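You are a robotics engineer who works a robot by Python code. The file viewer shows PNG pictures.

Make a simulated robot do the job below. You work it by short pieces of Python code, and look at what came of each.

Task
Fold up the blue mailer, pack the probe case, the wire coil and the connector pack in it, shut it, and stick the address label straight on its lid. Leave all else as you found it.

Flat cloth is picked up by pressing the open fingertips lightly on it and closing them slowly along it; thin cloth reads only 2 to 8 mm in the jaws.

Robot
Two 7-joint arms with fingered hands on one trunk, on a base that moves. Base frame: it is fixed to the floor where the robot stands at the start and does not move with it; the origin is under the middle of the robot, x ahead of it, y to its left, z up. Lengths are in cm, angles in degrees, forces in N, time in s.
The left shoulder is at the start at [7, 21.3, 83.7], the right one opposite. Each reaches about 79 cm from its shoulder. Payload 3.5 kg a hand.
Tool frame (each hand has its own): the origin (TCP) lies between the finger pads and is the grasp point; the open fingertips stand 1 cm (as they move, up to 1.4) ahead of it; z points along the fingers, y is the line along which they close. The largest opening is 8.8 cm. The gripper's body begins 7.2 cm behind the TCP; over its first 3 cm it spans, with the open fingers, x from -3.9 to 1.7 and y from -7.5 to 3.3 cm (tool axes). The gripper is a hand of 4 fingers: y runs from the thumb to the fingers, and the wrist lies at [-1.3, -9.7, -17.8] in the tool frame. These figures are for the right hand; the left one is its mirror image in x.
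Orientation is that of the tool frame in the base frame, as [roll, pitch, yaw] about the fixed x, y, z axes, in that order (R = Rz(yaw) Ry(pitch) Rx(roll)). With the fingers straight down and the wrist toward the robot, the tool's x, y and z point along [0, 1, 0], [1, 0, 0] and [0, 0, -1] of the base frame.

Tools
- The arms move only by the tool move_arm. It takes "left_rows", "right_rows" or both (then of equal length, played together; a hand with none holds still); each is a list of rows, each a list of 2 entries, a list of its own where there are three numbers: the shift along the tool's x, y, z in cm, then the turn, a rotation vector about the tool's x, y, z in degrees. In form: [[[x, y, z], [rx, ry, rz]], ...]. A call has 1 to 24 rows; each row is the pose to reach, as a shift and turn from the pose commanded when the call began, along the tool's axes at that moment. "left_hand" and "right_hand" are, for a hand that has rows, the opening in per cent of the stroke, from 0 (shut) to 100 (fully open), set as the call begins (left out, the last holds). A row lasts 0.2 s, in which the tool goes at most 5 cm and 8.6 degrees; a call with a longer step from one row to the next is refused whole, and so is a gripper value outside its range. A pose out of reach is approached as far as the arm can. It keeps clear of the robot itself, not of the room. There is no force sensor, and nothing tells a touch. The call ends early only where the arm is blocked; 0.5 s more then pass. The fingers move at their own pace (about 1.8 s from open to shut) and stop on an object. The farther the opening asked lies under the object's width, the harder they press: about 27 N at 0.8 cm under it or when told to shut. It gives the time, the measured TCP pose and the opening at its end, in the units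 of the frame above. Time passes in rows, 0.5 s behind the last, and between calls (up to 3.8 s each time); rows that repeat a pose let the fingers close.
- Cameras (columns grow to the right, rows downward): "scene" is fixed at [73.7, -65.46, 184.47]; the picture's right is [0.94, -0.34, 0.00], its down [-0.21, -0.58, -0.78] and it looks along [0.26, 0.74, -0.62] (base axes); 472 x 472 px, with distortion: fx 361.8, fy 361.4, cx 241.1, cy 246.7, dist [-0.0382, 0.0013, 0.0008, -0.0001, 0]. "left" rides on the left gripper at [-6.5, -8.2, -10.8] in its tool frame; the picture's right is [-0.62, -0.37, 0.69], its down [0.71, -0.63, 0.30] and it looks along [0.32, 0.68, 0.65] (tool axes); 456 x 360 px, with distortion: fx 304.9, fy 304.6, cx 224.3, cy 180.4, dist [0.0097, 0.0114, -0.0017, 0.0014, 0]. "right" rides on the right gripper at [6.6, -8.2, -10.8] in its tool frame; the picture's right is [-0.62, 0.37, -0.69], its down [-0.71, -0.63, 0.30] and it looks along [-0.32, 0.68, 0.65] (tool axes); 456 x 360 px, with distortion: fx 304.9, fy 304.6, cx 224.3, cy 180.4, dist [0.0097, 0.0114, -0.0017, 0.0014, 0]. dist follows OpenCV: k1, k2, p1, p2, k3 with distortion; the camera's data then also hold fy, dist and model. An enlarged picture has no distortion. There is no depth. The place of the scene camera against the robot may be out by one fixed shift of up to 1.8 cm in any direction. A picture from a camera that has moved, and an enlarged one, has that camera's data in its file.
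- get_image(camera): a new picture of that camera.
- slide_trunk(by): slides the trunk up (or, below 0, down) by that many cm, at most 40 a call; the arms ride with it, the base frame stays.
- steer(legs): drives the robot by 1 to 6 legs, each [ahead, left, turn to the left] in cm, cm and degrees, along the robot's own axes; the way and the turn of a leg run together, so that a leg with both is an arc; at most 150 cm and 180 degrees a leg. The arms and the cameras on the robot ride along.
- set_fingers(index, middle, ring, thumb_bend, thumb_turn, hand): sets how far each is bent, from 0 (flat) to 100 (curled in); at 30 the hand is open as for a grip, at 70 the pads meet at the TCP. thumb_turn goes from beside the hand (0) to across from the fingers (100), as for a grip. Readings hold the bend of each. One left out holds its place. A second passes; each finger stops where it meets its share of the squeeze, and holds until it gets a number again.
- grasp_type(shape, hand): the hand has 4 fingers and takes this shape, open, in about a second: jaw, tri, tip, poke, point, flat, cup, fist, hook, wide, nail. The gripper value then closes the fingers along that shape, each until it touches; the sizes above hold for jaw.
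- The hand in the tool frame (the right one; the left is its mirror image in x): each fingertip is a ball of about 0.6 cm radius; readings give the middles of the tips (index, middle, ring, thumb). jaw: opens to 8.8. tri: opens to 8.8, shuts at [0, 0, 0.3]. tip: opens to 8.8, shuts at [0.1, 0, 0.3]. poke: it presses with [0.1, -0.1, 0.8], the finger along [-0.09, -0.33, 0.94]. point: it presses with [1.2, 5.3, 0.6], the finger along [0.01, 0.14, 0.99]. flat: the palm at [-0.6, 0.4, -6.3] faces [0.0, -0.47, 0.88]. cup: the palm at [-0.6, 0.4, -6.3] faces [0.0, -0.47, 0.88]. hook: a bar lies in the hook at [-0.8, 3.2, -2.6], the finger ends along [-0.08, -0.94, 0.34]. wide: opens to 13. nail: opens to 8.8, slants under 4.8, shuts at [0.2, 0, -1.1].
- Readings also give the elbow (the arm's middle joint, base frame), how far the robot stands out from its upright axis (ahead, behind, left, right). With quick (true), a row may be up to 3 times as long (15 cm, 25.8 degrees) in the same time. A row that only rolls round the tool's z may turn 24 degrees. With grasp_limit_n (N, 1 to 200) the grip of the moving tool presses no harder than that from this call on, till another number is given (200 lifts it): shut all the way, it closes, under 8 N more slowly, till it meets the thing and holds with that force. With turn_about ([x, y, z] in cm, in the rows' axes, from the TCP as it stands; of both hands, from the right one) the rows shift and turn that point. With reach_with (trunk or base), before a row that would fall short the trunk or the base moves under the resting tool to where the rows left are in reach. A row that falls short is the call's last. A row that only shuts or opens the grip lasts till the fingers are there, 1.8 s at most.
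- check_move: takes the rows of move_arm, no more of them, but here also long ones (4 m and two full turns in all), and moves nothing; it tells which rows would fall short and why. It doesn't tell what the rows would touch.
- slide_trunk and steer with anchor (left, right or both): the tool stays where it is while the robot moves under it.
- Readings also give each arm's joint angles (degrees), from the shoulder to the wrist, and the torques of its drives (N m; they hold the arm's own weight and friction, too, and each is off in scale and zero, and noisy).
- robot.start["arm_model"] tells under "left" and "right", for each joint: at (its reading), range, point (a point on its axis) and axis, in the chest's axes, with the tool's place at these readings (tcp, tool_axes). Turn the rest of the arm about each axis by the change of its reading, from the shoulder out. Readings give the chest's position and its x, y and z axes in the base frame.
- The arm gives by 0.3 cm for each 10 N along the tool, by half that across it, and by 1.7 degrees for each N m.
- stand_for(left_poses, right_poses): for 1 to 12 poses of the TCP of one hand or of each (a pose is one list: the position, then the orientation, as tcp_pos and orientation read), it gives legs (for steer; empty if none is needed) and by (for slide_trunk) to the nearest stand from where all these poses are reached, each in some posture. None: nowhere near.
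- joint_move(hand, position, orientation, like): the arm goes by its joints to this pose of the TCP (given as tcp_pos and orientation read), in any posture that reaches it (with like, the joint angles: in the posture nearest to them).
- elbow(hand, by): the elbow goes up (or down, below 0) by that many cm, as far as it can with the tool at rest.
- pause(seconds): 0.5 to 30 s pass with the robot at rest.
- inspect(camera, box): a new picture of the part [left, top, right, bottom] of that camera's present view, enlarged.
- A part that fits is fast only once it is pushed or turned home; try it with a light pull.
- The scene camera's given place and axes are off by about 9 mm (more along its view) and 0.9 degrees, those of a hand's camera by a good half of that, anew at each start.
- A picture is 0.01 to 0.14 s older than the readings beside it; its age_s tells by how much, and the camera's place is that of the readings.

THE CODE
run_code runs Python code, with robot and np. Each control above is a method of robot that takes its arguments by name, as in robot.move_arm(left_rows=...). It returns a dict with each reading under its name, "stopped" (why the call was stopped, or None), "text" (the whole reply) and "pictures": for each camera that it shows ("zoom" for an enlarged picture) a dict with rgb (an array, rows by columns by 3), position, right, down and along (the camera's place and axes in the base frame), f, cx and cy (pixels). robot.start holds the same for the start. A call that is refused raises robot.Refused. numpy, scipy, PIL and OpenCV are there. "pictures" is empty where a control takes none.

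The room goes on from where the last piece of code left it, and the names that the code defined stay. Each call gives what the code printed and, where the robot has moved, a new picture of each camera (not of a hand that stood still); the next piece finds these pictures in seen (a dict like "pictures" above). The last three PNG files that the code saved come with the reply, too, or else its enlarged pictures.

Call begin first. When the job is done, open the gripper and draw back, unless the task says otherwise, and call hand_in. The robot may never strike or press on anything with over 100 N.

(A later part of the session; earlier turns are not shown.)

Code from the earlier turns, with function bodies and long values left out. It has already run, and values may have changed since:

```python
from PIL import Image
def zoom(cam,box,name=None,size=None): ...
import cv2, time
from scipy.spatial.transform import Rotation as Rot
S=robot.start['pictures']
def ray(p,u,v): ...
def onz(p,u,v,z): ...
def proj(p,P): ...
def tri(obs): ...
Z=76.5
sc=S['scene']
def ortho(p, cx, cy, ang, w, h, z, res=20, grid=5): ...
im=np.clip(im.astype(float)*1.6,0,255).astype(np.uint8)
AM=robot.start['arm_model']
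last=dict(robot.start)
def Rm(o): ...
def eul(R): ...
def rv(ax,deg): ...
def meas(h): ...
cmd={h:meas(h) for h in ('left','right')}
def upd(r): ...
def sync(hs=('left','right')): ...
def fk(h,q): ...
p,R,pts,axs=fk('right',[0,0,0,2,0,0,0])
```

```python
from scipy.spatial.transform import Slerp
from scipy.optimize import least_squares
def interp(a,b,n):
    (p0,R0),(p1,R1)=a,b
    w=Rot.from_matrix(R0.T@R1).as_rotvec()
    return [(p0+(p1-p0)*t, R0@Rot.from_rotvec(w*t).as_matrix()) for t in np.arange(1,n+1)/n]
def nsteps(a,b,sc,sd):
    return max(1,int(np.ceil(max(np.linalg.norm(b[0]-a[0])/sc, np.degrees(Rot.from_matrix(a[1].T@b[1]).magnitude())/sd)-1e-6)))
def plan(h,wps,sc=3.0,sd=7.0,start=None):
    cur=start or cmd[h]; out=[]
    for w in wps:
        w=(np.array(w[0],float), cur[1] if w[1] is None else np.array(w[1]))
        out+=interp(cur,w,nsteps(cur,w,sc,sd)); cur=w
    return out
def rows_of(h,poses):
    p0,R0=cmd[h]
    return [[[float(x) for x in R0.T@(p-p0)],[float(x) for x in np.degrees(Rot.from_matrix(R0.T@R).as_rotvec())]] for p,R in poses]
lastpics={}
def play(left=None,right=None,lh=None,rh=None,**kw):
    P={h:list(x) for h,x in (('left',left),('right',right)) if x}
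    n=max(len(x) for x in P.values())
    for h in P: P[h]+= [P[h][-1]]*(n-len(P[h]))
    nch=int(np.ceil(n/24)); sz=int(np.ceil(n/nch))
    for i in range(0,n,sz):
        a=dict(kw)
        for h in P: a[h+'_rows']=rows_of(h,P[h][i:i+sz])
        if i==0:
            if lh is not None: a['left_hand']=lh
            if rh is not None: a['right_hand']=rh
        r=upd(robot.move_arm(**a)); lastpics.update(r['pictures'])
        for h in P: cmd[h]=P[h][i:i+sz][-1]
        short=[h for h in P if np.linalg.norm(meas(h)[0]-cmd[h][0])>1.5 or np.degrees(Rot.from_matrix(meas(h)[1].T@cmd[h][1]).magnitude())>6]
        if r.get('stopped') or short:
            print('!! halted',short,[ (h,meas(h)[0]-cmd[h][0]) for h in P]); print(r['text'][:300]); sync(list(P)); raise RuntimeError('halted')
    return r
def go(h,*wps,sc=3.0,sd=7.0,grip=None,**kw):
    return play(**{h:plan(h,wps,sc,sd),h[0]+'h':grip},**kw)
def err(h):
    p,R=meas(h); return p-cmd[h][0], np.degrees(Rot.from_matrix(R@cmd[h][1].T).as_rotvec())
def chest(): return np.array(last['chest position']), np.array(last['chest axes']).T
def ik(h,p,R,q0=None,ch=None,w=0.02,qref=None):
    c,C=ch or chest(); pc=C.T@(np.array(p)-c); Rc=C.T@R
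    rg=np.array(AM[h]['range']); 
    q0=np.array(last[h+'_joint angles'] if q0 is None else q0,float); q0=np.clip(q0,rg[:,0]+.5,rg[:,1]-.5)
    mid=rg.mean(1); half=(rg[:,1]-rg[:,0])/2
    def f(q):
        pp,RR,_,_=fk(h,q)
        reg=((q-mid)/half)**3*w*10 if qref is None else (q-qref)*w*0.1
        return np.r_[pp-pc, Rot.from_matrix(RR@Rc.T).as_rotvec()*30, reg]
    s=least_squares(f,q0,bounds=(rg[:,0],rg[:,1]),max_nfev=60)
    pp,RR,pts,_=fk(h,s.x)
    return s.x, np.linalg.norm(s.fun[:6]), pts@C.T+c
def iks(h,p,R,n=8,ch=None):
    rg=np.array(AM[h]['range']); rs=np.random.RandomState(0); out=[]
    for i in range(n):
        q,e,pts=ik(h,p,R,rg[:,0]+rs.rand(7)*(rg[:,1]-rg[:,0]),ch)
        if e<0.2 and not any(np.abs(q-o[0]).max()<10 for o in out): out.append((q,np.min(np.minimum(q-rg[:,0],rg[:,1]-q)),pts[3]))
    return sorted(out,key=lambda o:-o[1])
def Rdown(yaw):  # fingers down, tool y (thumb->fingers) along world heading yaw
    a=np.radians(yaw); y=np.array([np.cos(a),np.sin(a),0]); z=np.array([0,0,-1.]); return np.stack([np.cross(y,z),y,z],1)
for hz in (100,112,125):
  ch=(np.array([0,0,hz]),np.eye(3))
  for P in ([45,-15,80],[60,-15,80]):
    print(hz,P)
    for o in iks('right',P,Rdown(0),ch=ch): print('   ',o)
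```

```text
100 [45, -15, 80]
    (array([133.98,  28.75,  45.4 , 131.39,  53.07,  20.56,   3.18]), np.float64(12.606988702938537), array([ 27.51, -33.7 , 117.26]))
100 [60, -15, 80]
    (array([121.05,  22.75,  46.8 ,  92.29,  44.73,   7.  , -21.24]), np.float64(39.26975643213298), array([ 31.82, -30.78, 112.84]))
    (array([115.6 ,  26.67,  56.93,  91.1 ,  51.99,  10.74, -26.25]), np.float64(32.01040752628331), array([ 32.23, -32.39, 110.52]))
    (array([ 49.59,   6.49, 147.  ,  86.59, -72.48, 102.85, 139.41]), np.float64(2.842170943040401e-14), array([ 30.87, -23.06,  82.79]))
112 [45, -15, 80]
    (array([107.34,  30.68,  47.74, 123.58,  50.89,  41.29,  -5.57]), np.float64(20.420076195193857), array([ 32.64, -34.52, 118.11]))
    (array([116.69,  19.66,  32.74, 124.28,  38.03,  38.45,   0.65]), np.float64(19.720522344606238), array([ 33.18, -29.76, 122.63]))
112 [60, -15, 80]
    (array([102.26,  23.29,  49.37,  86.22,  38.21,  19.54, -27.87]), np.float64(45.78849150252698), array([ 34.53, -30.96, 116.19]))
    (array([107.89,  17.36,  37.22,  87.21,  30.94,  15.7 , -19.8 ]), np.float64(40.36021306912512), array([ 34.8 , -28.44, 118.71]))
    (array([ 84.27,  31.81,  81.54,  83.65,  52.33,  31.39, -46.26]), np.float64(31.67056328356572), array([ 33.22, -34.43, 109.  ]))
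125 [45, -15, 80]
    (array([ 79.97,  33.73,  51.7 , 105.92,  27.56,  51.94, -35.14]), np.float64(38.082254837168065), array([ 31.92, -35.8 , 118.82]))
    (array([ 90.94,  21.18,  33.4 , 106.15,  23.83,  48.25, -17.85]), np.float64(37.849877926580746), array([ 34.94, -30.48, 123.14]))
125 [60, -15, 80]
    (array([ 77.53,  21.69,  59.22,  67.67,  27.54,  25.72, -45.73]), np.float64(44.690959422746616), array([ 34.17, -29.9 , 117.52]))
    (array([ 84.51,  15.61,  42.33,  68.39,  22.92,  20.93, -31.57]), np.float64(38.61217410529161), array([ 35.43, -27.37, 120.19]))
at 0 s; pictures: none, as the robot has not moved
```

```python
def base(): return np.array(last['robot x, y, heading'],float)
def drive_to(x,y,hd):
    b=base(); a=np.radians(b[2]); d=np.array([x-b[0],y-b[1]])
    t=(hd-b[2]+180)%360-180
    legs=[]
    if np.linalg.norm(d)>0.3: legs.append([float(d@[np.cos(a),np.sin(a)]),float(d@[-np.sin(a),np.cos(a)]),0])
    if abs(t)>0.3: legs.append([0,0,float(t)])
    r=upd(robot.steer(legs=legs)); sync(); print('base',base()); return r
upd(robot.slide_trunk(by=32)); sync()
r=upd(robot.steer(legs=[[0,0,17.5]])); sync()
drive_to(36,8,17.5)
print(last['stands out'],last['left_tcp_pos'],last['right_tcp_pos'],last['chest position'])
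```

```text
base [36.33  7.77 17.4 ]
[56.0, 26.5, 46.3, 42.7] [65.94, 57.48, 131.85] [94.42, -11.5, 126.83] [36.3, 7.78, 115.47]
at 9 s; pictures: scene, right, left
```

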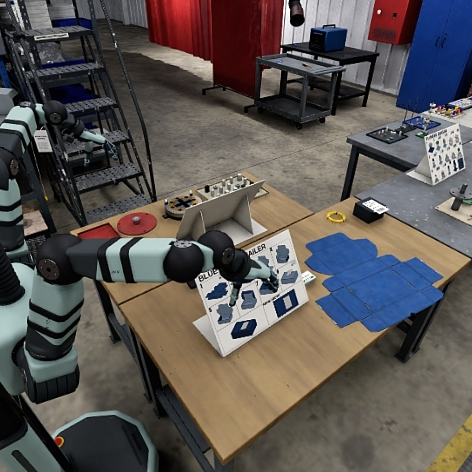

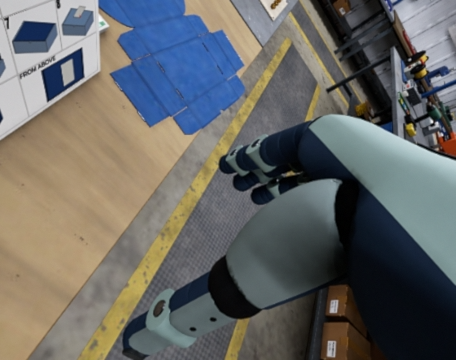

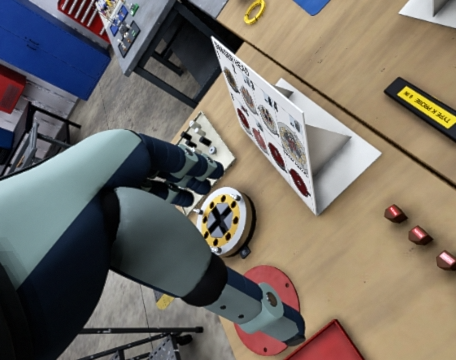

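```python
L1=seen['left']; R1=seen['right']
c0=np.array([82.7,-25.0]); TA=np.radians(17.5); eu=np.array([np.cos(TA),np.sin(TA)]); ev=np.array([-np.sin(TA),np.cos(TA)])
def uv(P): P=np.array(P); return np.r_[(P[:2]-c0)@eu,(P[:2]-c0)@ev,P[2:]]
def W(u,v,z): return np.r_[c0+u*eu+v*ev,z]
for n,o in dict(cardB_top=[(L1,303,93),(sc,555/3,620/3)],cardB_top2=[(L1,212,38),(sc,795/3,538/3)],cardB_foot=[(L1,382,152),(sc,586/3,790/3)],cardB_foot2=[(L1,317,215),(sc,524/3,728/3)],cardA_foot=[(L1,398,13),(S['left'],508/3,69/3)],sideL=[(R1,149,127),(sc,1020/3,983/3)],sideL2=[(R1,111,73),(sc,946/3,903/3)],cardA=[(R1,100.5,70),(sc,928/3,903/3)]).items():
    X,e=tri(o); print(n,X,uv(X),e)
zl=zoom('left',[370,60,456,150],'a.png',700)
print([uv(onz(sc,u/3,v/3,z)) for u,v,z in [(582,828,104),(863,688,104)]])
```

```text
cardB_top [ 94.13  57.42 108.06] [ 35.68  75.17 108.06] [0.28 0.28]
cardB_top2 [135.29  73.72 104.1 ] [ 79.85  78.34 104.1 ] [0.34 0.34]
cardB_foot [95.36 55.61 78.94] [36.32 73.07 78.94] [0.08 0.08]
cardB_foot2 [89.68 74.22 78.35] [36.49 92.53 78.35] [0.23 0.23]
cardA_foot [125.3   37.94  79.01] [59.56 47.21 79.01] [0.03 0.03]
sideL [139.62   5.66  75.  ] [63.5  12.13 75.  ] [0.59 0.59]
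sideL2 [137.84  21.77  74.5 ] [66.65 28.02 74.5 ] [0.73 0.73]
cardA [135.98  23.29  73.69] [65.34 30.03 73.69] [0.77 0.77]
[array([ 19.19,  42.11, 104.  ]), array([ 61.31,  42.87, 104.  ])]
at 9 s; pictures: a.png
```

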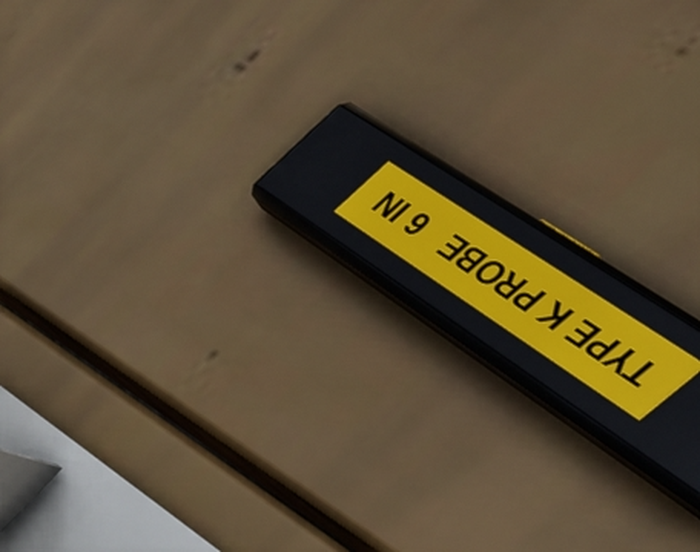

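```python
Rg=Rdown(17.5-90)
for P in (W(36,60,112),W(38,60,79)):
    for o in iks('left',P,Rg,n=6): 
        q,e,pts=ik('left',P,Rg,o[0]); print(o[0],o[1],'elbow',uv(pts[3]),'w',uv(pts[4]),uv(pts[5]))
    print()
ps=plan('left',[(W(30,62,118),Rg)],4,8)
print(len(ps)); print(robot.check_move(left_rows=rows_of('left',ps))['text'])
```

```text
12
left hand would fall short: row 10, 11, 12 (row 10: the arm would meet the robot's body; short by 0.7 cm and 2.0 degrees; no clear posture reaches the last pose from here; it does with the base 10.0 cm ahead and 0.0 to the left; it does with the tool turned by [9.0, -29.0, 0.0] degrees about the base axes; with reach_with the robot looks for a place from which the rows are in reach)
left fingertips at the last pose, as now bent (base frame): [[93.7, 38.3, 117.6], [95.1, 38.7, 117.5], [96.4, 39.1, 117.8], [91.2, 47.9, 117.7]]
at 9 s; pictures: scene
```

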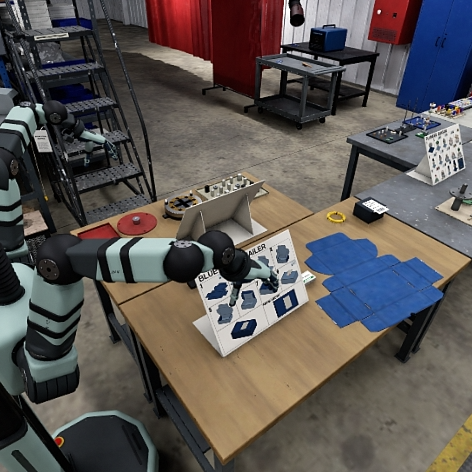

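```python
upd(robot.steer(legs=[[4,0,0]])); upd(robot.slide_trunk(by=-8)); sync()
print(uv(base()[:2]),last['chest position'])
U3=np.r_[eu,0]; V3=np.r_[ev,0]; Z3=np.array([0,0,1.])
Rg=rv(V3,-30)@Rdown(17.5-90)
print(Rg[:,2]@U3)
for P in (W(30,60,112),W(38,60,79)):
    for o in iks('left',P,Rg,n=6): 
        q,e,pts=ik('left',P,Rg,o[0]); print(o[0],o[1],'elbow',uv(pts[3]),'w',uv(pts[4]),uv(pts[5]))
ps=plan('left',[(W(24,61,114),Rg)],4,8)
t=robot.check_move(left_rows=rows_of('left',ps))['text']; print(t)
if 'short' not in t: play(left=ps); print(last['left_joint angles'],err('left'))
```

```text
[-30.57  45.06] [40.31, 9.04, 107.63]
0.5
[ 139.41   31.03   50.9    73.51   30.62  -47.14 -116.36] 30.586595702999915 elbow [ -4.73  79.72 126.55] w [ 15.41  70.77 130.28] [ 22.19  69.68 128.03]
[148.69  18.22  13.08  74.35 -24.79 -47.98 -80.46] 21.314306008507657 elbow [ -5.16  79.44 127.16] w [ 15.34  70.97 129.95] [ 22.19  69.68 128.03]
[ 99.28  14.83  16.39  50.35 -28.37 -28.85 -96.53] 37.83368471235056 elbow [  5.52  73.02 109.53] w [24.59 73.26 97.87] [30.19 69.68 95.03]
[  57.43   -8.07 -136.63   45.37   41.78   80.68   97.04] 10.374336903178232 elbow [ 2.65 64.26 93.54] w [23.86 71.08 91.85] [30.2  69.69 95.04]
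[ 75.22  18.57 121.97  29.51  62.14  -7.08 170.81] 1.1922480493854266 elbow [  4.87  73.49 101.81] w [ 27.18  73.3  100.52] [30.2  69.68 95.04]
every row is in reach
left fingertips at the last pose, as now bent (base frame): [[88.4, 35.5, 113.7], [89.6, 35.8, 114.3], [90.6, 36.1, 115.2], [85.8, 45.1, 114.0]]
[156.5, -0.4, -24.0, 80.5, -72.3, -31.3, -55.3] (array([ 0.  , -0.08, -0.01]), array([-0.14,  0.16,  0.05]))
at 15 s; pictures: scene, right, left
```

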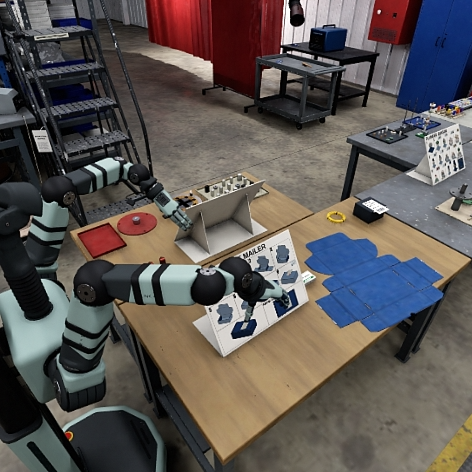

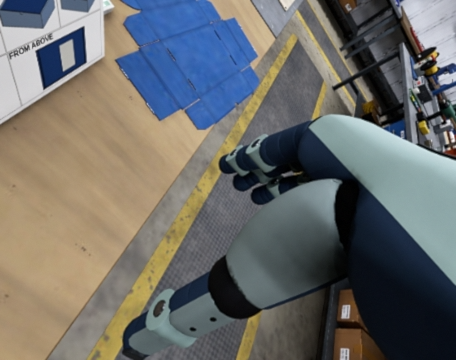

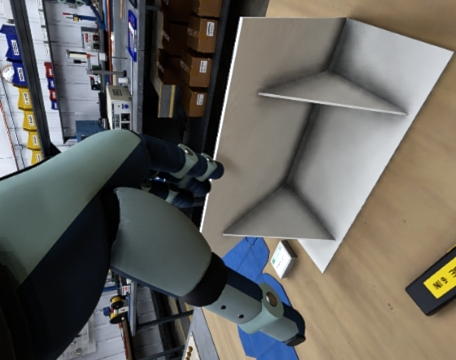

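```python
L2=seen['left']
go('left',(W(27,61,94),None))
L3=lastpics['left']; print(last['left_joint angles'],uv(last['left_elbow']))
def big(p,name,s=2.5,gain=1.0):
    im=Image.fromarray(np.clip(p['rgb'].astype(float)*gain,0,255).astype(np.uint8)); im.resize((int(im.size[0]*s),int(im.size[1]*s)),Image.BICUBIC).save(name)
big(L3,'a.png',2)
```

```text
Traceback (most recent call last):
  File "code12", line 3, in <module>
    L3=lastpics['left']; print(last['left_joint angles'],uv(last['left_elbow']))
       ~~~~~~~~^^^^^^^^
KeyError: 'left'
at 17 s; pictures: scene, left
```

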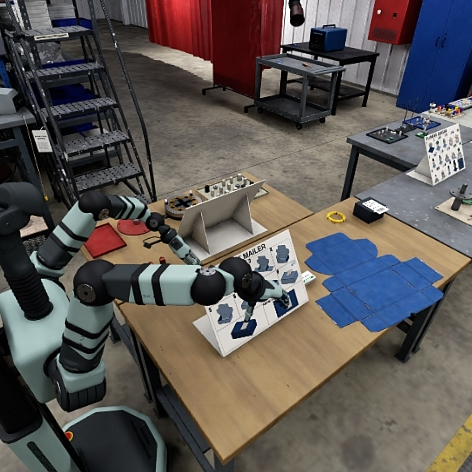

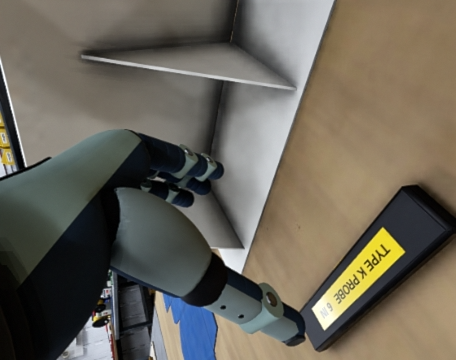

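```python
L3=seen['left']
def pic(c): return robot.get_image(camera=c)['pictures'][c]
def big(p,name,s=2.5,gain=1.0):
    im=Image.fromarray(np.clip(p['rgb'].astype(float)*gain,0,255).astype(np.uint8)); im.resize((int(im.size[0]*s),int(im.size[1]*s)),Image.BICUBIC).save(name)
def yellow_quad(p):
    im=p['rgb'].astype(int); m=((im[...,0]>120)&(im[...,1]>100)&(im[...,2]<0.4*im[...,0])).astype(np.uint8)
    m=cv2.morphologyEx(m,cv2.MORPH_CLOSE,np.ones((5,5),np.uint8))
    cs,_=cv2.findContours(m,cv2.RETR_EXTERNAL,cv2.CHAIN_APPROX_NONE); c=max(cs,key=cv2.contourArea)
    return cv2.approxPolyDP(c,4,True)[:,0]
for p in (zl,L3,S['left']): print(yellow_quad(p).tolist())
k=zl['rgb'].shape[1]/700
a=tri([(zl,388*k,161*k),(L3,311,308),(S['left'],503/3,211/3)]); print(uv(a[0]),a[1])
a=tri([(zl,334*k,211*k),(L3,324,330),(S['left'],490/3,237/3)]); print(uv(a[0]),a[1])
a=tri([(zl,640*k,420*k),(L3,405,253),(S['left'],557/3,273/3)]); print(uv(a[0]),a[1])
for u,v in [(403,186),(417,184),(456,218),(315,351),(298,312)]: print(uv(onz(L3,u,v,80)))
```

```text
[[218, 138], [415, 273], [455, 243], [455, 234], [254, 106]]
[[384, 229], [343, 276], [346, 286], [357, 281], [353, 288], [358, 293], [403, 253]]
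[[165, 77], [178, 87], [188, 82], [171, 73]]
[42.26 60.12 81.12] [0.35 0.64 0.37]
[42.5  62.28 80.99] [0.33 0.65 0.37]
[29.86 63.01 80.86] [0.36 0.61 0.27]
[27.13 59.22 80.  ]
[26.37 59.9  80.  ]
[26.55 62.97 80.  ]
[48.2  61.94 80.  ]
[47.25 57.96 80.  ]
at 17 s; pictures: none, as the robot has not moved
```

```python
Rg2=rv(Z3,-3.3)@Rg
go('left',(W(34,61.4,86),Rg2),sc=2)
L4=pic('left'); big(L4,'a.png',2,1.3)
def tips(h):
    p,R=meas(h); return np.array(last[h+'_fingertips'])@R.T+p
print([uv(t) for t in tips('left')]); print(proj(L4,tips('left')))
```

```text
[array([33.35, 56.42, 85.44]), array([34.62, 56.17, 86.06]), array([35.68, 56.13, 87.  ]), array([34.22, 66.27, 85.8 ])]
[[210.69 169.45]
 [196.96 184.88]
 [180.46 199.43]
 [289.93 335.7 ]]
at 19 s; pictures: scene, left, a.png
```

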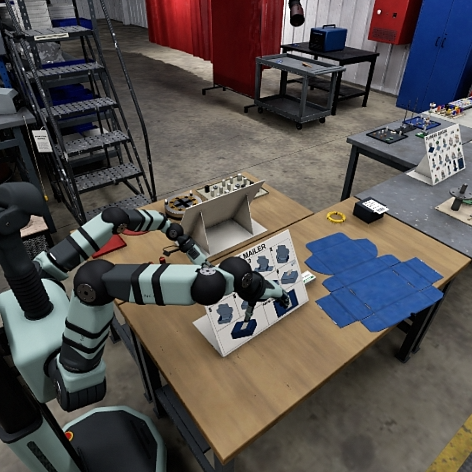

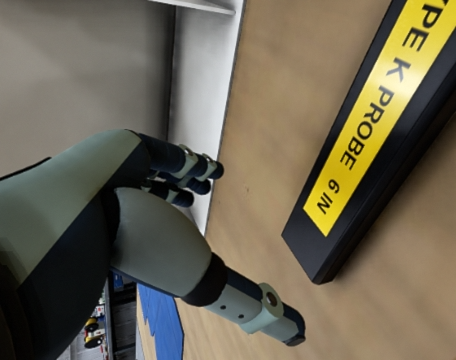

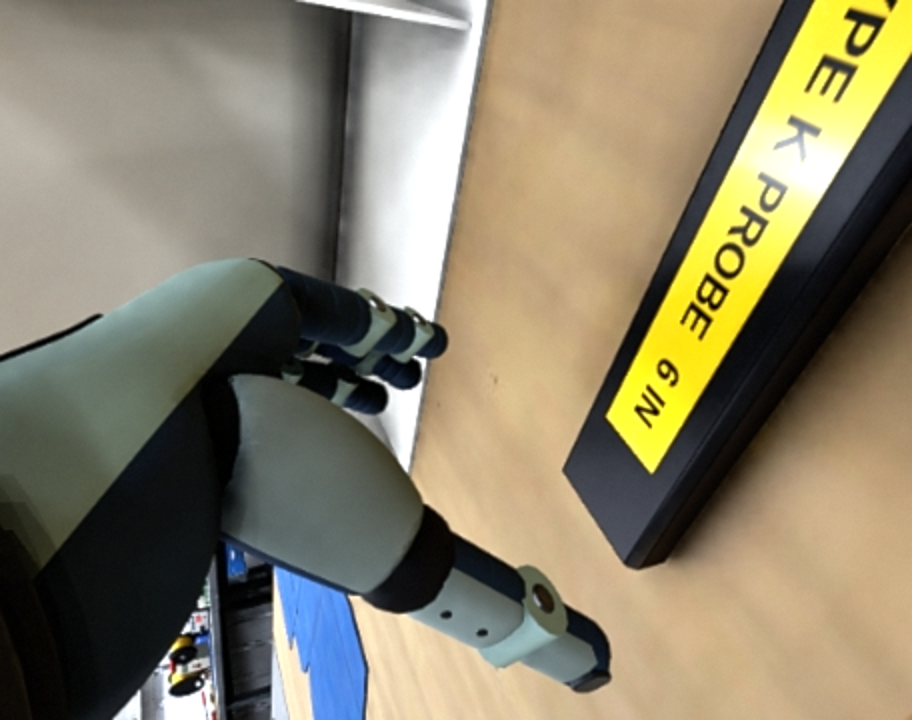

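```python
for o in ([(zl,388*k,161*k),(L3,311,308),(L4,303,209)],[(zl,334*k,211*k),(L3,324,330),(L4,326,236)],[(L3,311,308),(L4,303,209)],[(L3,324,330),(L4,326,236)],[(L3,318,351),(L4,320,284)]):
    a=tri(o); print(uv(a[0]),a[1])
for u,v in [(281.5,235),(313,282),(391,0),(456,72)]: print(uv(onz(L4,u,v,80.6)))
for z in (77,77.5,78,78.5): print(z,uv(onz(L4,332,281,z)))
```

```text
[36.54 61.36 84.22] [2.93 1.25 4.13]
[37.04 63.09 83.77] [2.88 1.36 4.17]
[28.13 65.47 89.58] [1.99 1.99]
[26.81 67.06 90.75] [1.91 1.91]
[27.03 67.6  91.26] [1.98 1.98]
[37.42 59.01 80.6 ]
[37.61 62.72 80.6 ]
[23.47 59.74 80.6 ]
[25.03 63.54 80.6 ]
77 [40.22 61.68 77.  ]
77.5 [39.67 61.96 77.5 ]
78 [39.12 62.23 78.  ]
78.5 [38.56 62.51 78.5 ]
at 19 s; pictures: none, as the robot has not moved
```

```python
for n,p in dict(L2=L2,L3=L3,L4=L4,zl=zl).items(): print(n,uv(p['position']),p['right'],p['down'],p['along'],p['f'],p['cx'],p['cy'])
for o in ([(L2,407,113),(L3,295,89)],[(L3,295,89),(L4,234,13)],[(L2,324,272),(L3,241,275)]):
    a=tri(o); print(uv(a[0]),a[1])
print(proj(L4,[W(42.26,60.12,81.1),W(42.5,62.28,81),W(29.86,63,80.9)]))
print(proj(L3,[W(42.26,60.12,81.1),W(42.5,62.28,81),W(29.86,63,80.9)]))
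print(proj(L2,[W(42.26,60.12,81.1),W(42.5,62.28,81),W(29.86,63,80.9)]))
print(last['text'])
```

```text
L2 [ 13.03  69.   120.1 ] [-0.29  0.29 -0.91] [0.54 0.83 0.09] [ 0.79 -0.47 -0.4 ] 304.9 224.3 180.4
L3 [ 15.91  69.16 100.35] [-0.29  0.29 -0.91] [0.54 0.83 0.1 ] [ 0.79 -0.47 -0.4 ] 304.9 224.3 180.4
L4 [23.41 70.12 92.19] [-0.28  0.31 -0.91] [0.59 0.8  0.09] [ 0.76 -0.51 -0.41] 304.9 224.3 180.4
zl [  0.54  77.12 142.57] [-0.17 -0.7  -0.69] [-0.81  0.49 -0.3 ] [ 0.56  0.51 -0.65] 1224.1 -470.1 479.3
[26.79 43.62 79.46] [0.05 0.05]
[26.56 44.22 79.9 ] [0.05 0.05]
[61.27 44.91 77.77] [0.81 0.81]
[[265.2  293.21]
 [280.63 321.71]
 [371.59 179.73]]
[[317.82 309.77]
 [331.17 332.12]
 [415.27 254.57]]
[[431.33 283.47]
 [445.58 299.52]
 [537.54 237.33]]
clock: 19.4
left_tcp_pos: [96.67, 43.64, 85.88]
left_orientation: [-179.7, -29.8, 14.2]
left_gripper_width: 8.78
left_shape: jaw
left_bend: [30.0, 30.0, 30.0, 30.0, 97.0]
left_fingertips: [[-0.51, 4.87, 0.19], [0.91, 5.05, 0.29], [2.3, 5.03, 0.0], [-0.07, -5.01, 0.08]]
left_joint angles: [114.7, 3.6, -19.2, 64.4, -60.1, -13.2, -76.3]
left_joint torques: [19.78, -1.27, -1.4, -3.53, -0.67, 0.45, 0.02]
left_elbow: [66.33, 42.31, 117.51]
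right_tcp_pos: [98.48, -10.3, 118.77]
right_orientation: [180.0, 0.1, 107.4]
right_gripper_width: 8.77
right_shape: jaw
right_bend: [30.0, 30.0, 30.0, 30.0, 97.0]
right_fingertips: [[0.53, 4.94, 0.12], [-0.93, 5.04, 0.23], [-2.3, 5.06, 0.02], [0.05, -5.03, 0.15]]
right_joint angles: [162.8, -2.6, -50.0, 79.9, -58.5, -41.5, 13.8]
right_joint torques: [9.79, -2.4, -0.91, -5.47, 0.29, 0.54, 0.06]
right_elbow: [63.35, -6.9, 135.1]
left joints allow a turn about the tool's z of: [140.0, -210.0]
trunk travel left (down, up): [-63.8, 20.2]
robot x, y, heading: [40.0, 8.78, 17.3]
stands out: [66.9, 26.5, 36.2, 42.8]
chest position: [40.48, 9.12, 107.48]
chest axes: [[0.9543, 0.2987, -0.0035], [-0.2987, 0.9543, 0.0001], [0.0034, 0.0009, 1.0]]
at 19 s; pictures: none, as the robot has not moved
```

```python
L4b=pic('left')
go('left',(W(27,61,94),Rg),sc=2)
L5=pic('left')
Image.fromarray(np.hstack([L3['rgb'],L4b['rgb'],L5['rgb']])).save('a.png')
```

```text
at 22 s; pictures: scene, left, a.png
```

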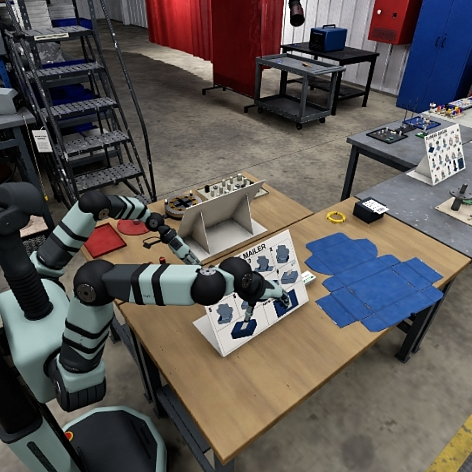

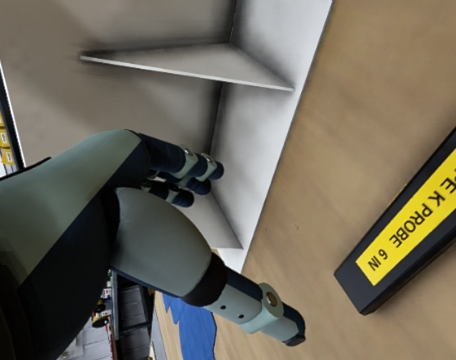

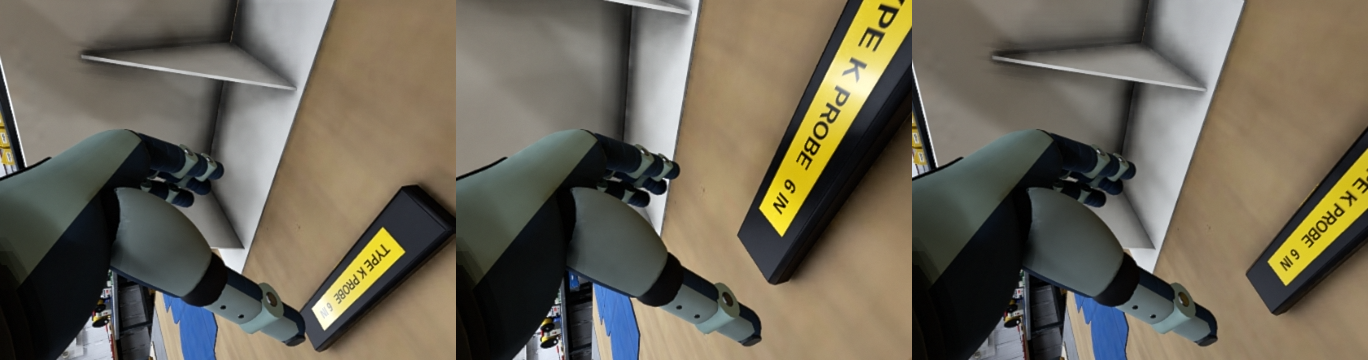

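```python
for o in ([(L5,356.5,262),(L4,303,209)],[(L5,374,286),(L4,326,236)],[(L5,333.5,272),(L4,281.5,235)]):
    a=tri(o); print(uv(a[0]),a[1])
go('left',(W(20,61,94),Rg),sc=2)
L6=pic('left'); big(L6,'a.png',2,1.2)
```

```text
[33.49 60.66 81.54] [0.02 0.02]
[33.46 62.79 81.68] [0.07 0.07]
[37.11 59.26 80.85] [0. 0.]
at 24 s; pictures: scene, left, a.png
```

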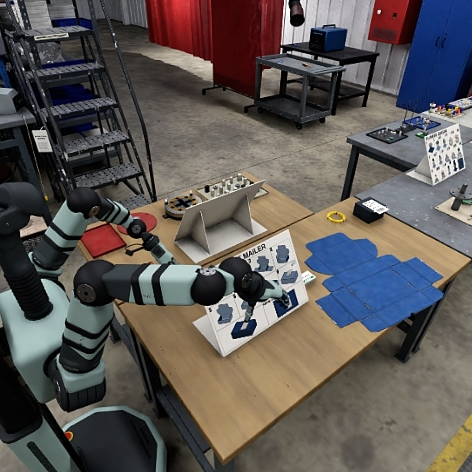

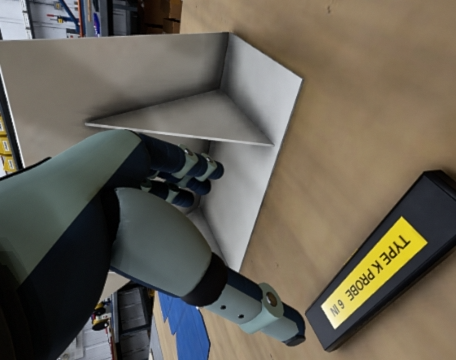

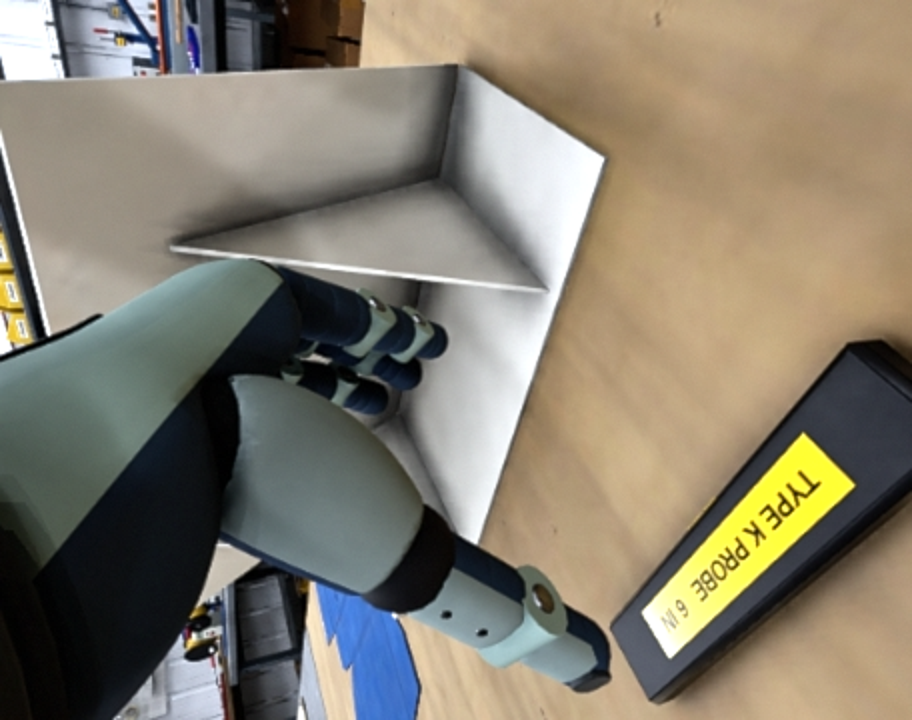

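```python
a=tri([(L5,356.5,262),(L4,303,209),(L6,320.5,305.5)]); print(uv(a[0]),a[1])
a=tri([(L5,374,286),(L4,326,236),(L6,334.5,329)]); print(uv(a[0]),a[1])
Q=np.array([uv(onz(L6,u,v,81.5)) for u,v in [(320.5,305.5),(334.5,329),(428,242),(402,216)]]); print(Q,Q.mean(0))
d=(Q[0]+Q[1]-Q[2]-Q[3])/2; ang=np.degrees(np.arctan2(d[1],d[0])); print(ang)
for z in (78,78.5,79): print(uv(onz(L6,302.5,79,z)))
```

```text
[33.87 60.34 81.12] [0.13 0.03 0.1 ]
[33.79 62.57 81.3 ] [0.12 0.06 0.06]
[[33.33 60.43 81.5 ]
 [33.48 62.6  81.5 ]
 [20.8  63.35 81.5 ]
 [20.69 61.24 81.5 ]] [27.07 61.9  81.5 ]
-3.544231935455019
[18.86 42.93 78.  ]
[18.64 43.53 78.5 ]
[18.41 44.13 79.  ]
at 24 s; pictures: none, as the robot has not moved
```

```python
Rg3=rv(Z3,-3.5)@rv(V3,-15)@Rdown(17.5-90)
go('left',(W(26.6,61.8,85),Rg3),sc=2)
p=pic('left'); big(p,'a.png',1.5,1.2)
print(yellow_quad(p).tolist(), proj(p,[W(33.85,60.35,81.2),W(33.8,62.55,81.2)]))
```

```text
[[358, 182], [342, 181], [327, 167], [322, 169], [246, 277], [274, 286]] [[227.22 298.22]
 [241.29 327.3 ]]
at 25 s; pictures: scene, left, a.png
```

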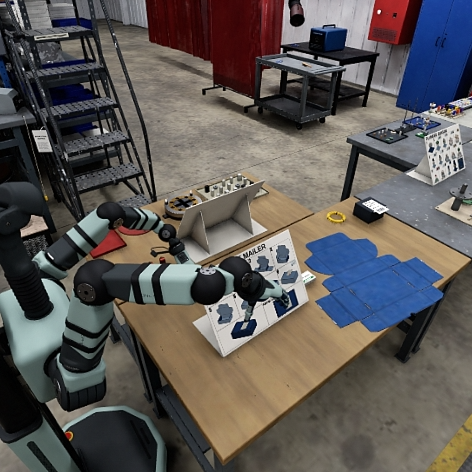

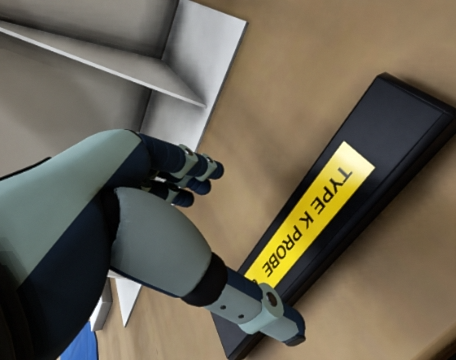

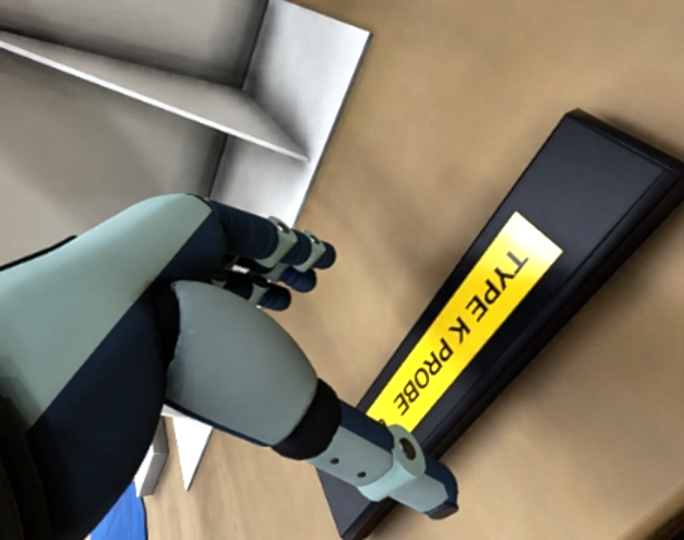

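```python
for o in ([(p,344,141),(L6,402,216)],[(p,374.5,167),(L6,428,242)]):
    a=tri(o); print(uv(a[0]),a[1])
def hold(h,n=1): return [cmd[h]]*n
def grip(h,val,lim=None,n=1):
    kw={} if lim is None else dict(grasp_limit_n=lim)
    play(**{h:hold(h,n),h[0]+'h':val},**kw); print(h,'width',last[h+'_gripper_width'],'bend',last[h+'_bend'])
go('left',(W(27.0,61.8,80.0),Rg3),sc=1.2); print(err('left'),last['left_bend'])
grip('left',0,12); grip('left',0,12); print(err('left'),last['left_fingertips'])
go('left',(W(27.0,61.8,86),Rg3),sc=1.5); print(last['left_gripper_width'])
```

```text
[20.71 61.24 81.39] [0.05 0.05]
[20.8  63.37 81.47] [0.03 0.03]
(array([-0.22, -0.28,  0.67]), array([-0.39, -0.41,  0.17])) [29.0, 30.0, 30.0, 30.0, 97.0]
left width 7.61 bend [32.0, 35.0, 37.0, 35.0, 98.0]
left width 6.67 bend [34.0, 44.0, 47.0, 38.0, 99.0]
(array([-0.16, -0.45,  0.74]), array([-0.28, -0.48, -0.  ])) [[-0.43, 4.69, 0.2], [0.88, 3.42, 0.35], [2.31, 3.27, 0.01], [0.21, -4.4, 0.18]]
3.39
at 30 s; pictures: scene, left
```

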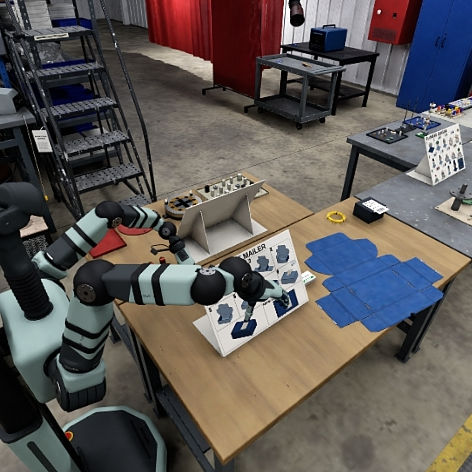

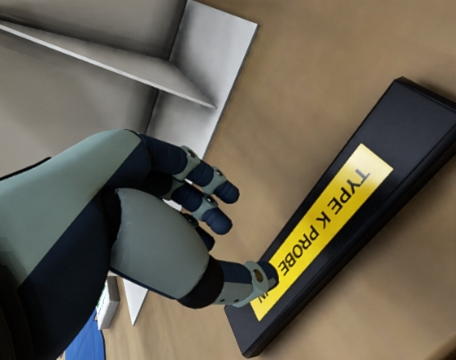

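```python
for g in (0,20,40,50,60,80,100):
    play(left=hold('left',1),lh=g,grasp_limit_n=200); upd(robot.pause(seconds=0.5))
    print(g,last['left_gripper_width'],last['left_bend'],last['left_fingertips'])
```

```text
0 0.0 [70.0, 71.0, 71.0, 70.0, 100.0] [[-0.57, 0.18, 0.29], [0.97, 0.27, 0.28], [2.25, 0.32, -0.04], [0.11, -0.12, 0.17]]
20 1.9 [62.0, 62.0, 62.0, 62.0, 100.0] [[-0.43, 1.48, 0.28], [1.02, 1.52, 0.27], [2.27, 1.47, 0.08], [-0.04, -1.58, 0.25]]
40 3.54 [55.0, 54.0, 54.0, 54.0, 100.0] [[-0.54, 2.28, 0.35], [0.98, 2.37, 0.31], [2.3, 2.45, 0.04], [0.01, -2.37, 0.16]]
50 4.26 [50.0, 50.0, 50.0, 53.0, 100.0] [[-0.53, 2.89, 0.24], [0.91, 2.69, 0.3], [2.33, 2.8, 0.04], [0.04, -2.88, 0.3]]
60 5.11 [47.0, 46.0, 46.0, 48.0, 100.0] [[-0.46, 3.1, 0.32], [1.07, 3.24, 0.22], [2.3, 3.17, 0.04], [0.01, -3.33, 0.17]]
80 6.91 [38.0, 39.0, 38.0, 38.0, 99.0] [[-0.51, 4.09, 0.28], [1.04, 4.0, 0.35], [2.33, 4.16, 0.01], [0.01, -4.25, 0.22]]
100 8.66 [30.0, 30.0, 30.0, 33.0, 97.0] [[-0.46, 5.0, 0.17], [0.93, 5.03, 0.31], [2.34, 5.02, -0.04], [0.04, -5.05, 0.15]]
at 40 s; pictures: scene, left
```

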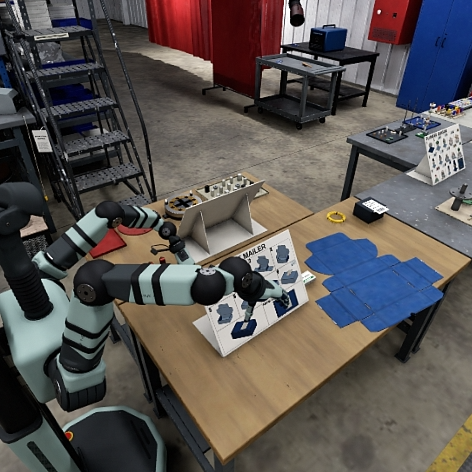

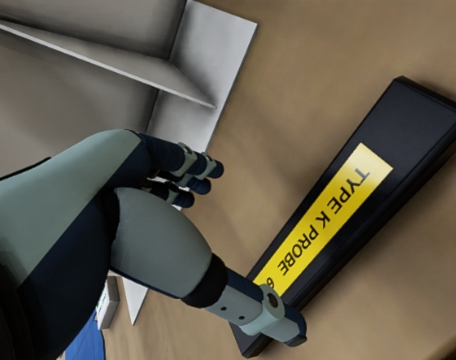

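```python
Rg4=rv(Z3,-3.5)@rv(V3,-6)@Rdown(17.5-90)
go('left',(W(26.7,61.8,84),Rg4),sc=1.2,grip=75)
go('left',(W(26.7,61.8,80.95),Rg4),sc=1.0); print(err('left'),last['left_bend'])
grip('left',0,12,n=10); print(err('left'),last['left_fingertips'])
go('left',(W(26.7,61.8,85),Rg4),sc=1.0); print(last['left_gripper_width'],last['left_bend'])
```

```text
(array([-0.15,  0.1 ,  0.02]), array([-0.24,  0.15, -0.22])) [40.0, 40.0, 40.0, 40.0, 98.0]
left width 3.54 bend [55.0, 55.0, 56.0, 54.0, 100.0]
(array([-0.04, -0.09,  0.15]), array([-0.24,  0.15, -0.22])) [[-0.53, 2.22, 0.28], [0.93, 2.18, 0.23], [2.25, 2.16, -0.06], [-0.05, -2.66, 0.28]]
3.49 [55.0, 55.0, 56.0, 54.0, 100.0]
at 46 s; pictures: scene, left
```

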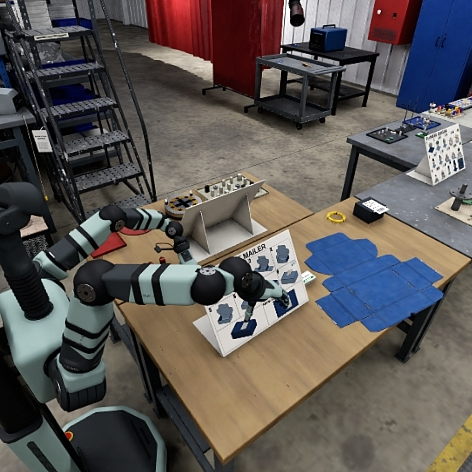

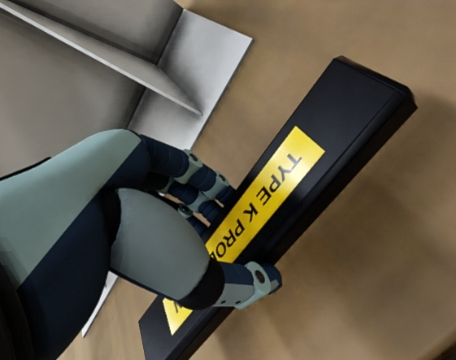

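```python
go('left',(W(24,61.8,90),None),(W(12,63,98),None),sc=2.5)
upd(robot.slide_trunk(by=12)); sync(); print(last['left_tcp_pos'],last['left_gripper_width'],last['left_elbow'])
upd(robot.steer(legs=[[-10,0,0],[0,-97,0]])); sync(); print(uv(base()[:2]),base(),last['left_gripper_width'])
```

```text
[75.3, 38.71, 110.02] 3.47 [56.07, 35.68, 144.23]
[-41.19 -52.65] [ 59.25 -87.6   16.9 ] 3.47
at 58 s; pictures: scene, right, left
```

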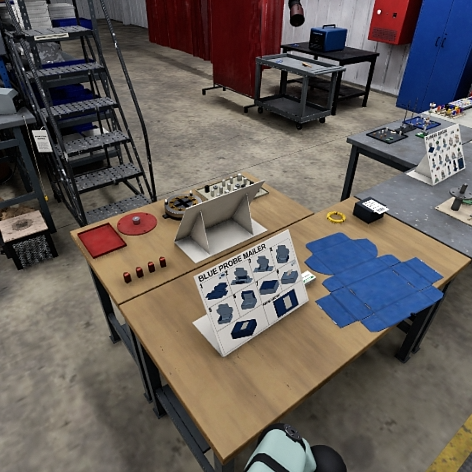

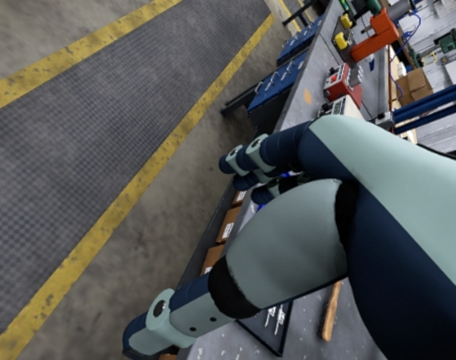

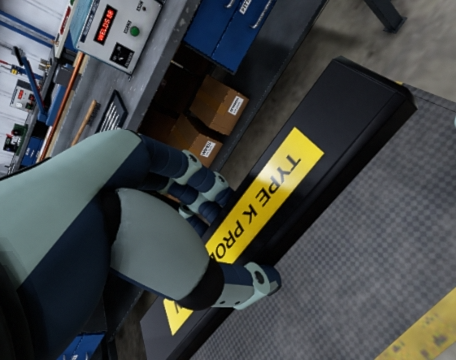

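```python
upd(robot.steer(legs=[[102,2,0],[0,0,90.6]])); sync(); print(uv(base()[:2]),base(),last['left_gripper_width'])
print(uv(last['left_tcp_pos']),uv(last['right_tcp_pos']),last['chest position'])
```

```text
[ 61.32 -51.97] [156.81 -56.13 106.8 ] 3.41
[ 44.27  -9.13 110.16] [ 97.81  -2.5  130.83] [155.72, -53.12, 119.99]
at 68 s; pictures: scene, right, left
```

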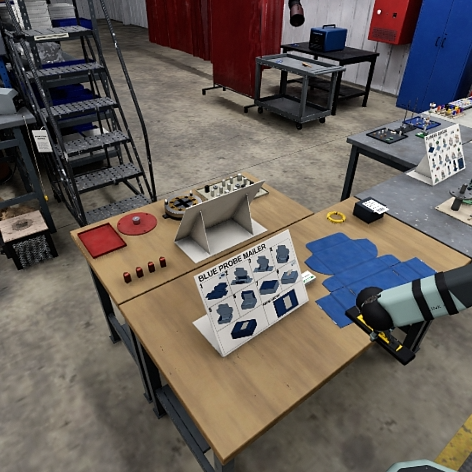

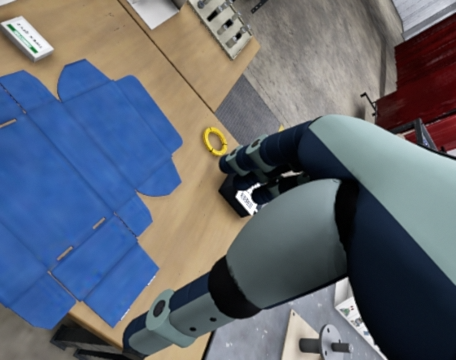

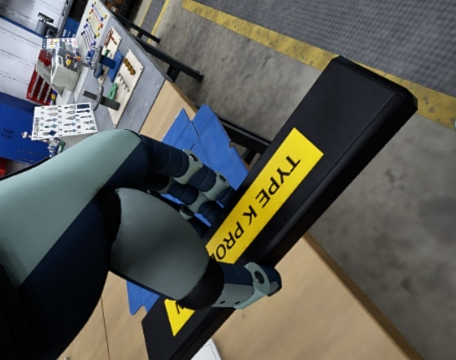

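```python
TZ=79.7
upd(robot.steer(legs=[[13,0,0.6]])); sync(); print(uv(base()[:2]),base())
Rp=rv(Z3,183.5)@Rg4
ps=plan('left',[(W(40,9,100),Rp),(W(40,9,84),Rp)],3,8)
t=robot.check_move(left_rows=rows_of('left',ps))['text']; print(t)
if 'short' not in t: play(left=ps); print(last['left_joint angles'],err('left'),last['left_gripper_width'])
```

```text
[ 61.34 -38.74] [152.85 -43.5  107.1 ]
every row is in reach
left fingertips at the last pose, as now bent (base frame): [[118.0, -2.0, 83.6], [116.7, -2.4, 83.8], [115.4, -2.9, 84.1], [119.0, -6.9, 83.6]]
[120.9, -9.3, -3.4, 125.9, 4.1, 43.3, 9.3] (array([-0.09,  0.13,  0.15]), array([ 0.22, -0.04,  0.18])) 3.44
at 75 s; pictures: scene, right, left
```

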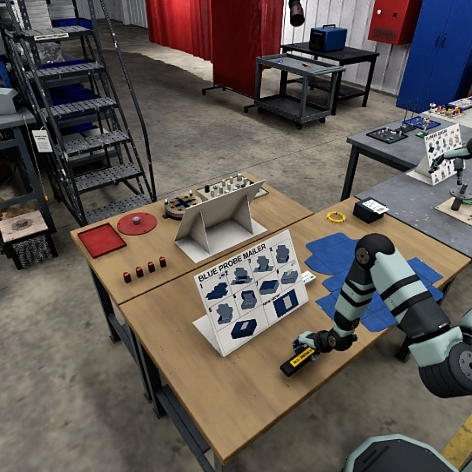

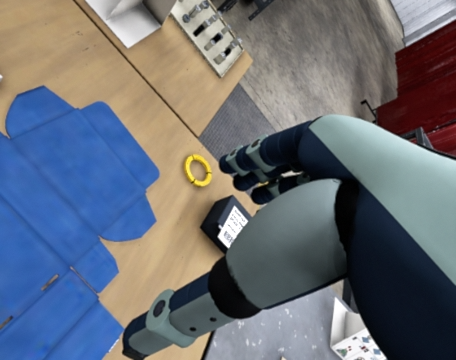

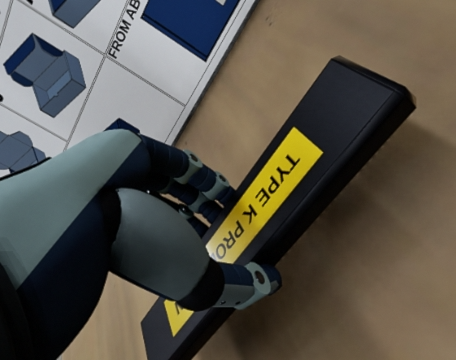

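```python
go('left',(W(40,9,81.6),Rp),sc=1); print(err('left'))
go('left',(W(40,9,81.05),Rp),sc=1); print(err('left'))
grip('left',65,200,n=4)
go('left',(W(40,9,90),Rp),sc=2)
# aim left camera at card
def cam_R(h):
    s=1 if h=='left' else -1
    r=np.array([-0.62,-0.37*s,0.69*s]) if h=='left' else np.array([-0.62,0.37,-0.69])
    p=robot.start['pictures'][h]; R=Rm(robot.start[h+'_orientation'])
    return R.T@(p['position']-np.array(robot.start[h+'_tcp_pos'])), R.T@np.stack([p['right'],p['down'],p['along']],1)
CAM={h:cam_R(h) for h in ('left','right')}; print(CAM)
go('left',(W(36,2,102),rv(U3,15)@Rdown(107.5+15)),sc=3)
pc=pic('left'); big(pc,'a.png',2.5,1.2)
```

```text
(array([ 0.1 ,  0.26, -0.08]), array([ 0.12, -0.07,  0.09]))
(array([ 0.17,  0.25, -0.04]), array([ 0.12, -0.07,  0.09]))
left width 5.72 bend [44.0, 44.0, 44.0, 44.0, 99.0]
{'left': (array([ -6.4 ,  -8.23, -11.01]), array([[-0.62,  0.71,  0.32],
       [-0.37, -0.63,  0.68],
       [ 0.69,  0.31,  0.65]])), 'right': (array([  6.43,  -8.26, -10.89]), array([[-0.62, -0.72, -0.33],
       [ 0.37, -0.63,  0.69],
       [-0.69,  0.3 ,  0.65]]))}
STOPPED: stopped in row 5 (left hand): the arm was blocked; the commanded pose is now the measured one
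!! halted ['left'] [('left', array([-0.15,  5.85, -3.57]))]
clock: 82.0
left_tcp_pos: [116.28, -6.42, 98.43]
left_orientation: [169.1, 0.1, -152.6]
left_gripper_width: 5.72
left_shape: jaw
left_bend: [44.0, 44.0, 44.0, 44.0, 99.0]
left_fingertips: [[-0.41, 3.39, 0.28], [0.85, 3.51, 0.29], [2.23, 3.54, 0.01], [-0.04, -3.52, 0.24]]
left_joint angles: [150.2, -
Traceback (most recent call last):
  File "code27", line 12, in <module>
    go('left',(W(36,2,102),rv(U3,15)@Rdown(107.5+15)),sc=3)
    ~~^^^^^^^^^^^^^^^^^^^^^^^^^^^^^^^^^^^^^^^^^^^^^^^^^^^^^
  File "code7", line 37, in go
    return play(**{h:plan(h,wps,sc,sd),h[0]+'h':grip},**kw)
  File "code7", line 34, in play
    print('!! halted',short,[ (h,meas(h)[0]-cmd[h][0]) for h in P]); print(r['text'][:300]); sync(list(P)); raise RuntimeError('halted')
                                                                                                            ^^^^^^^^^^^^^^^^^^^^^^^^^^^^
RuntimeError: halted
at 82 s; pictures: scene, left
```

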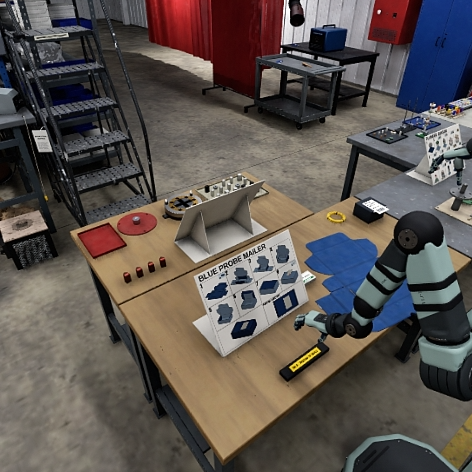

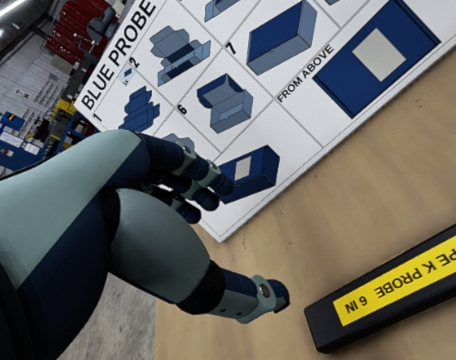

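```python
print(last['left_joint angles'],last['left_joint torques'],uv(last['left_elbow']))
_play0=play
def check(left=None,right=None):
    P={h:list(x) for h,x in (('left',left),('right',right)) if x}
    n=max(len(x) for x in P.values())
    for h in P: P[h]+= [P[h][-1]]*(n-len(P[h]))
    idx=np.unique(np.round(np.linspace(0,n-1,min(n,24))).astype(int))
    return robot.check_move(**{h+'_rows':rows_of(h,[P[h][i] for i in idx]) for h in P})['text']
def play(left=None,right=None,lh=None,rh=None,chk=True,**kw):
    if chk:
        t=check(left,right)
        if 'short' in t: print(t[:600]); raise RuntimeError('unreachable')
    return _play0(left,right,lh,rh,**kw)
zoom('left',[120,0,330,200],'a.png',1000)
zoom('left',[270,0,456,140],'b.png',700)
```

```text
[150.2, -4.9, -6.4, 146.2, 0.3, 44.9, 10.9] [11.4, 0.79, -1.91, 7.82, 0.04, 0.51, -0.03] [ 42.66 -14.38 143.29]
at 82 s; pictures: a.png, b.png
```

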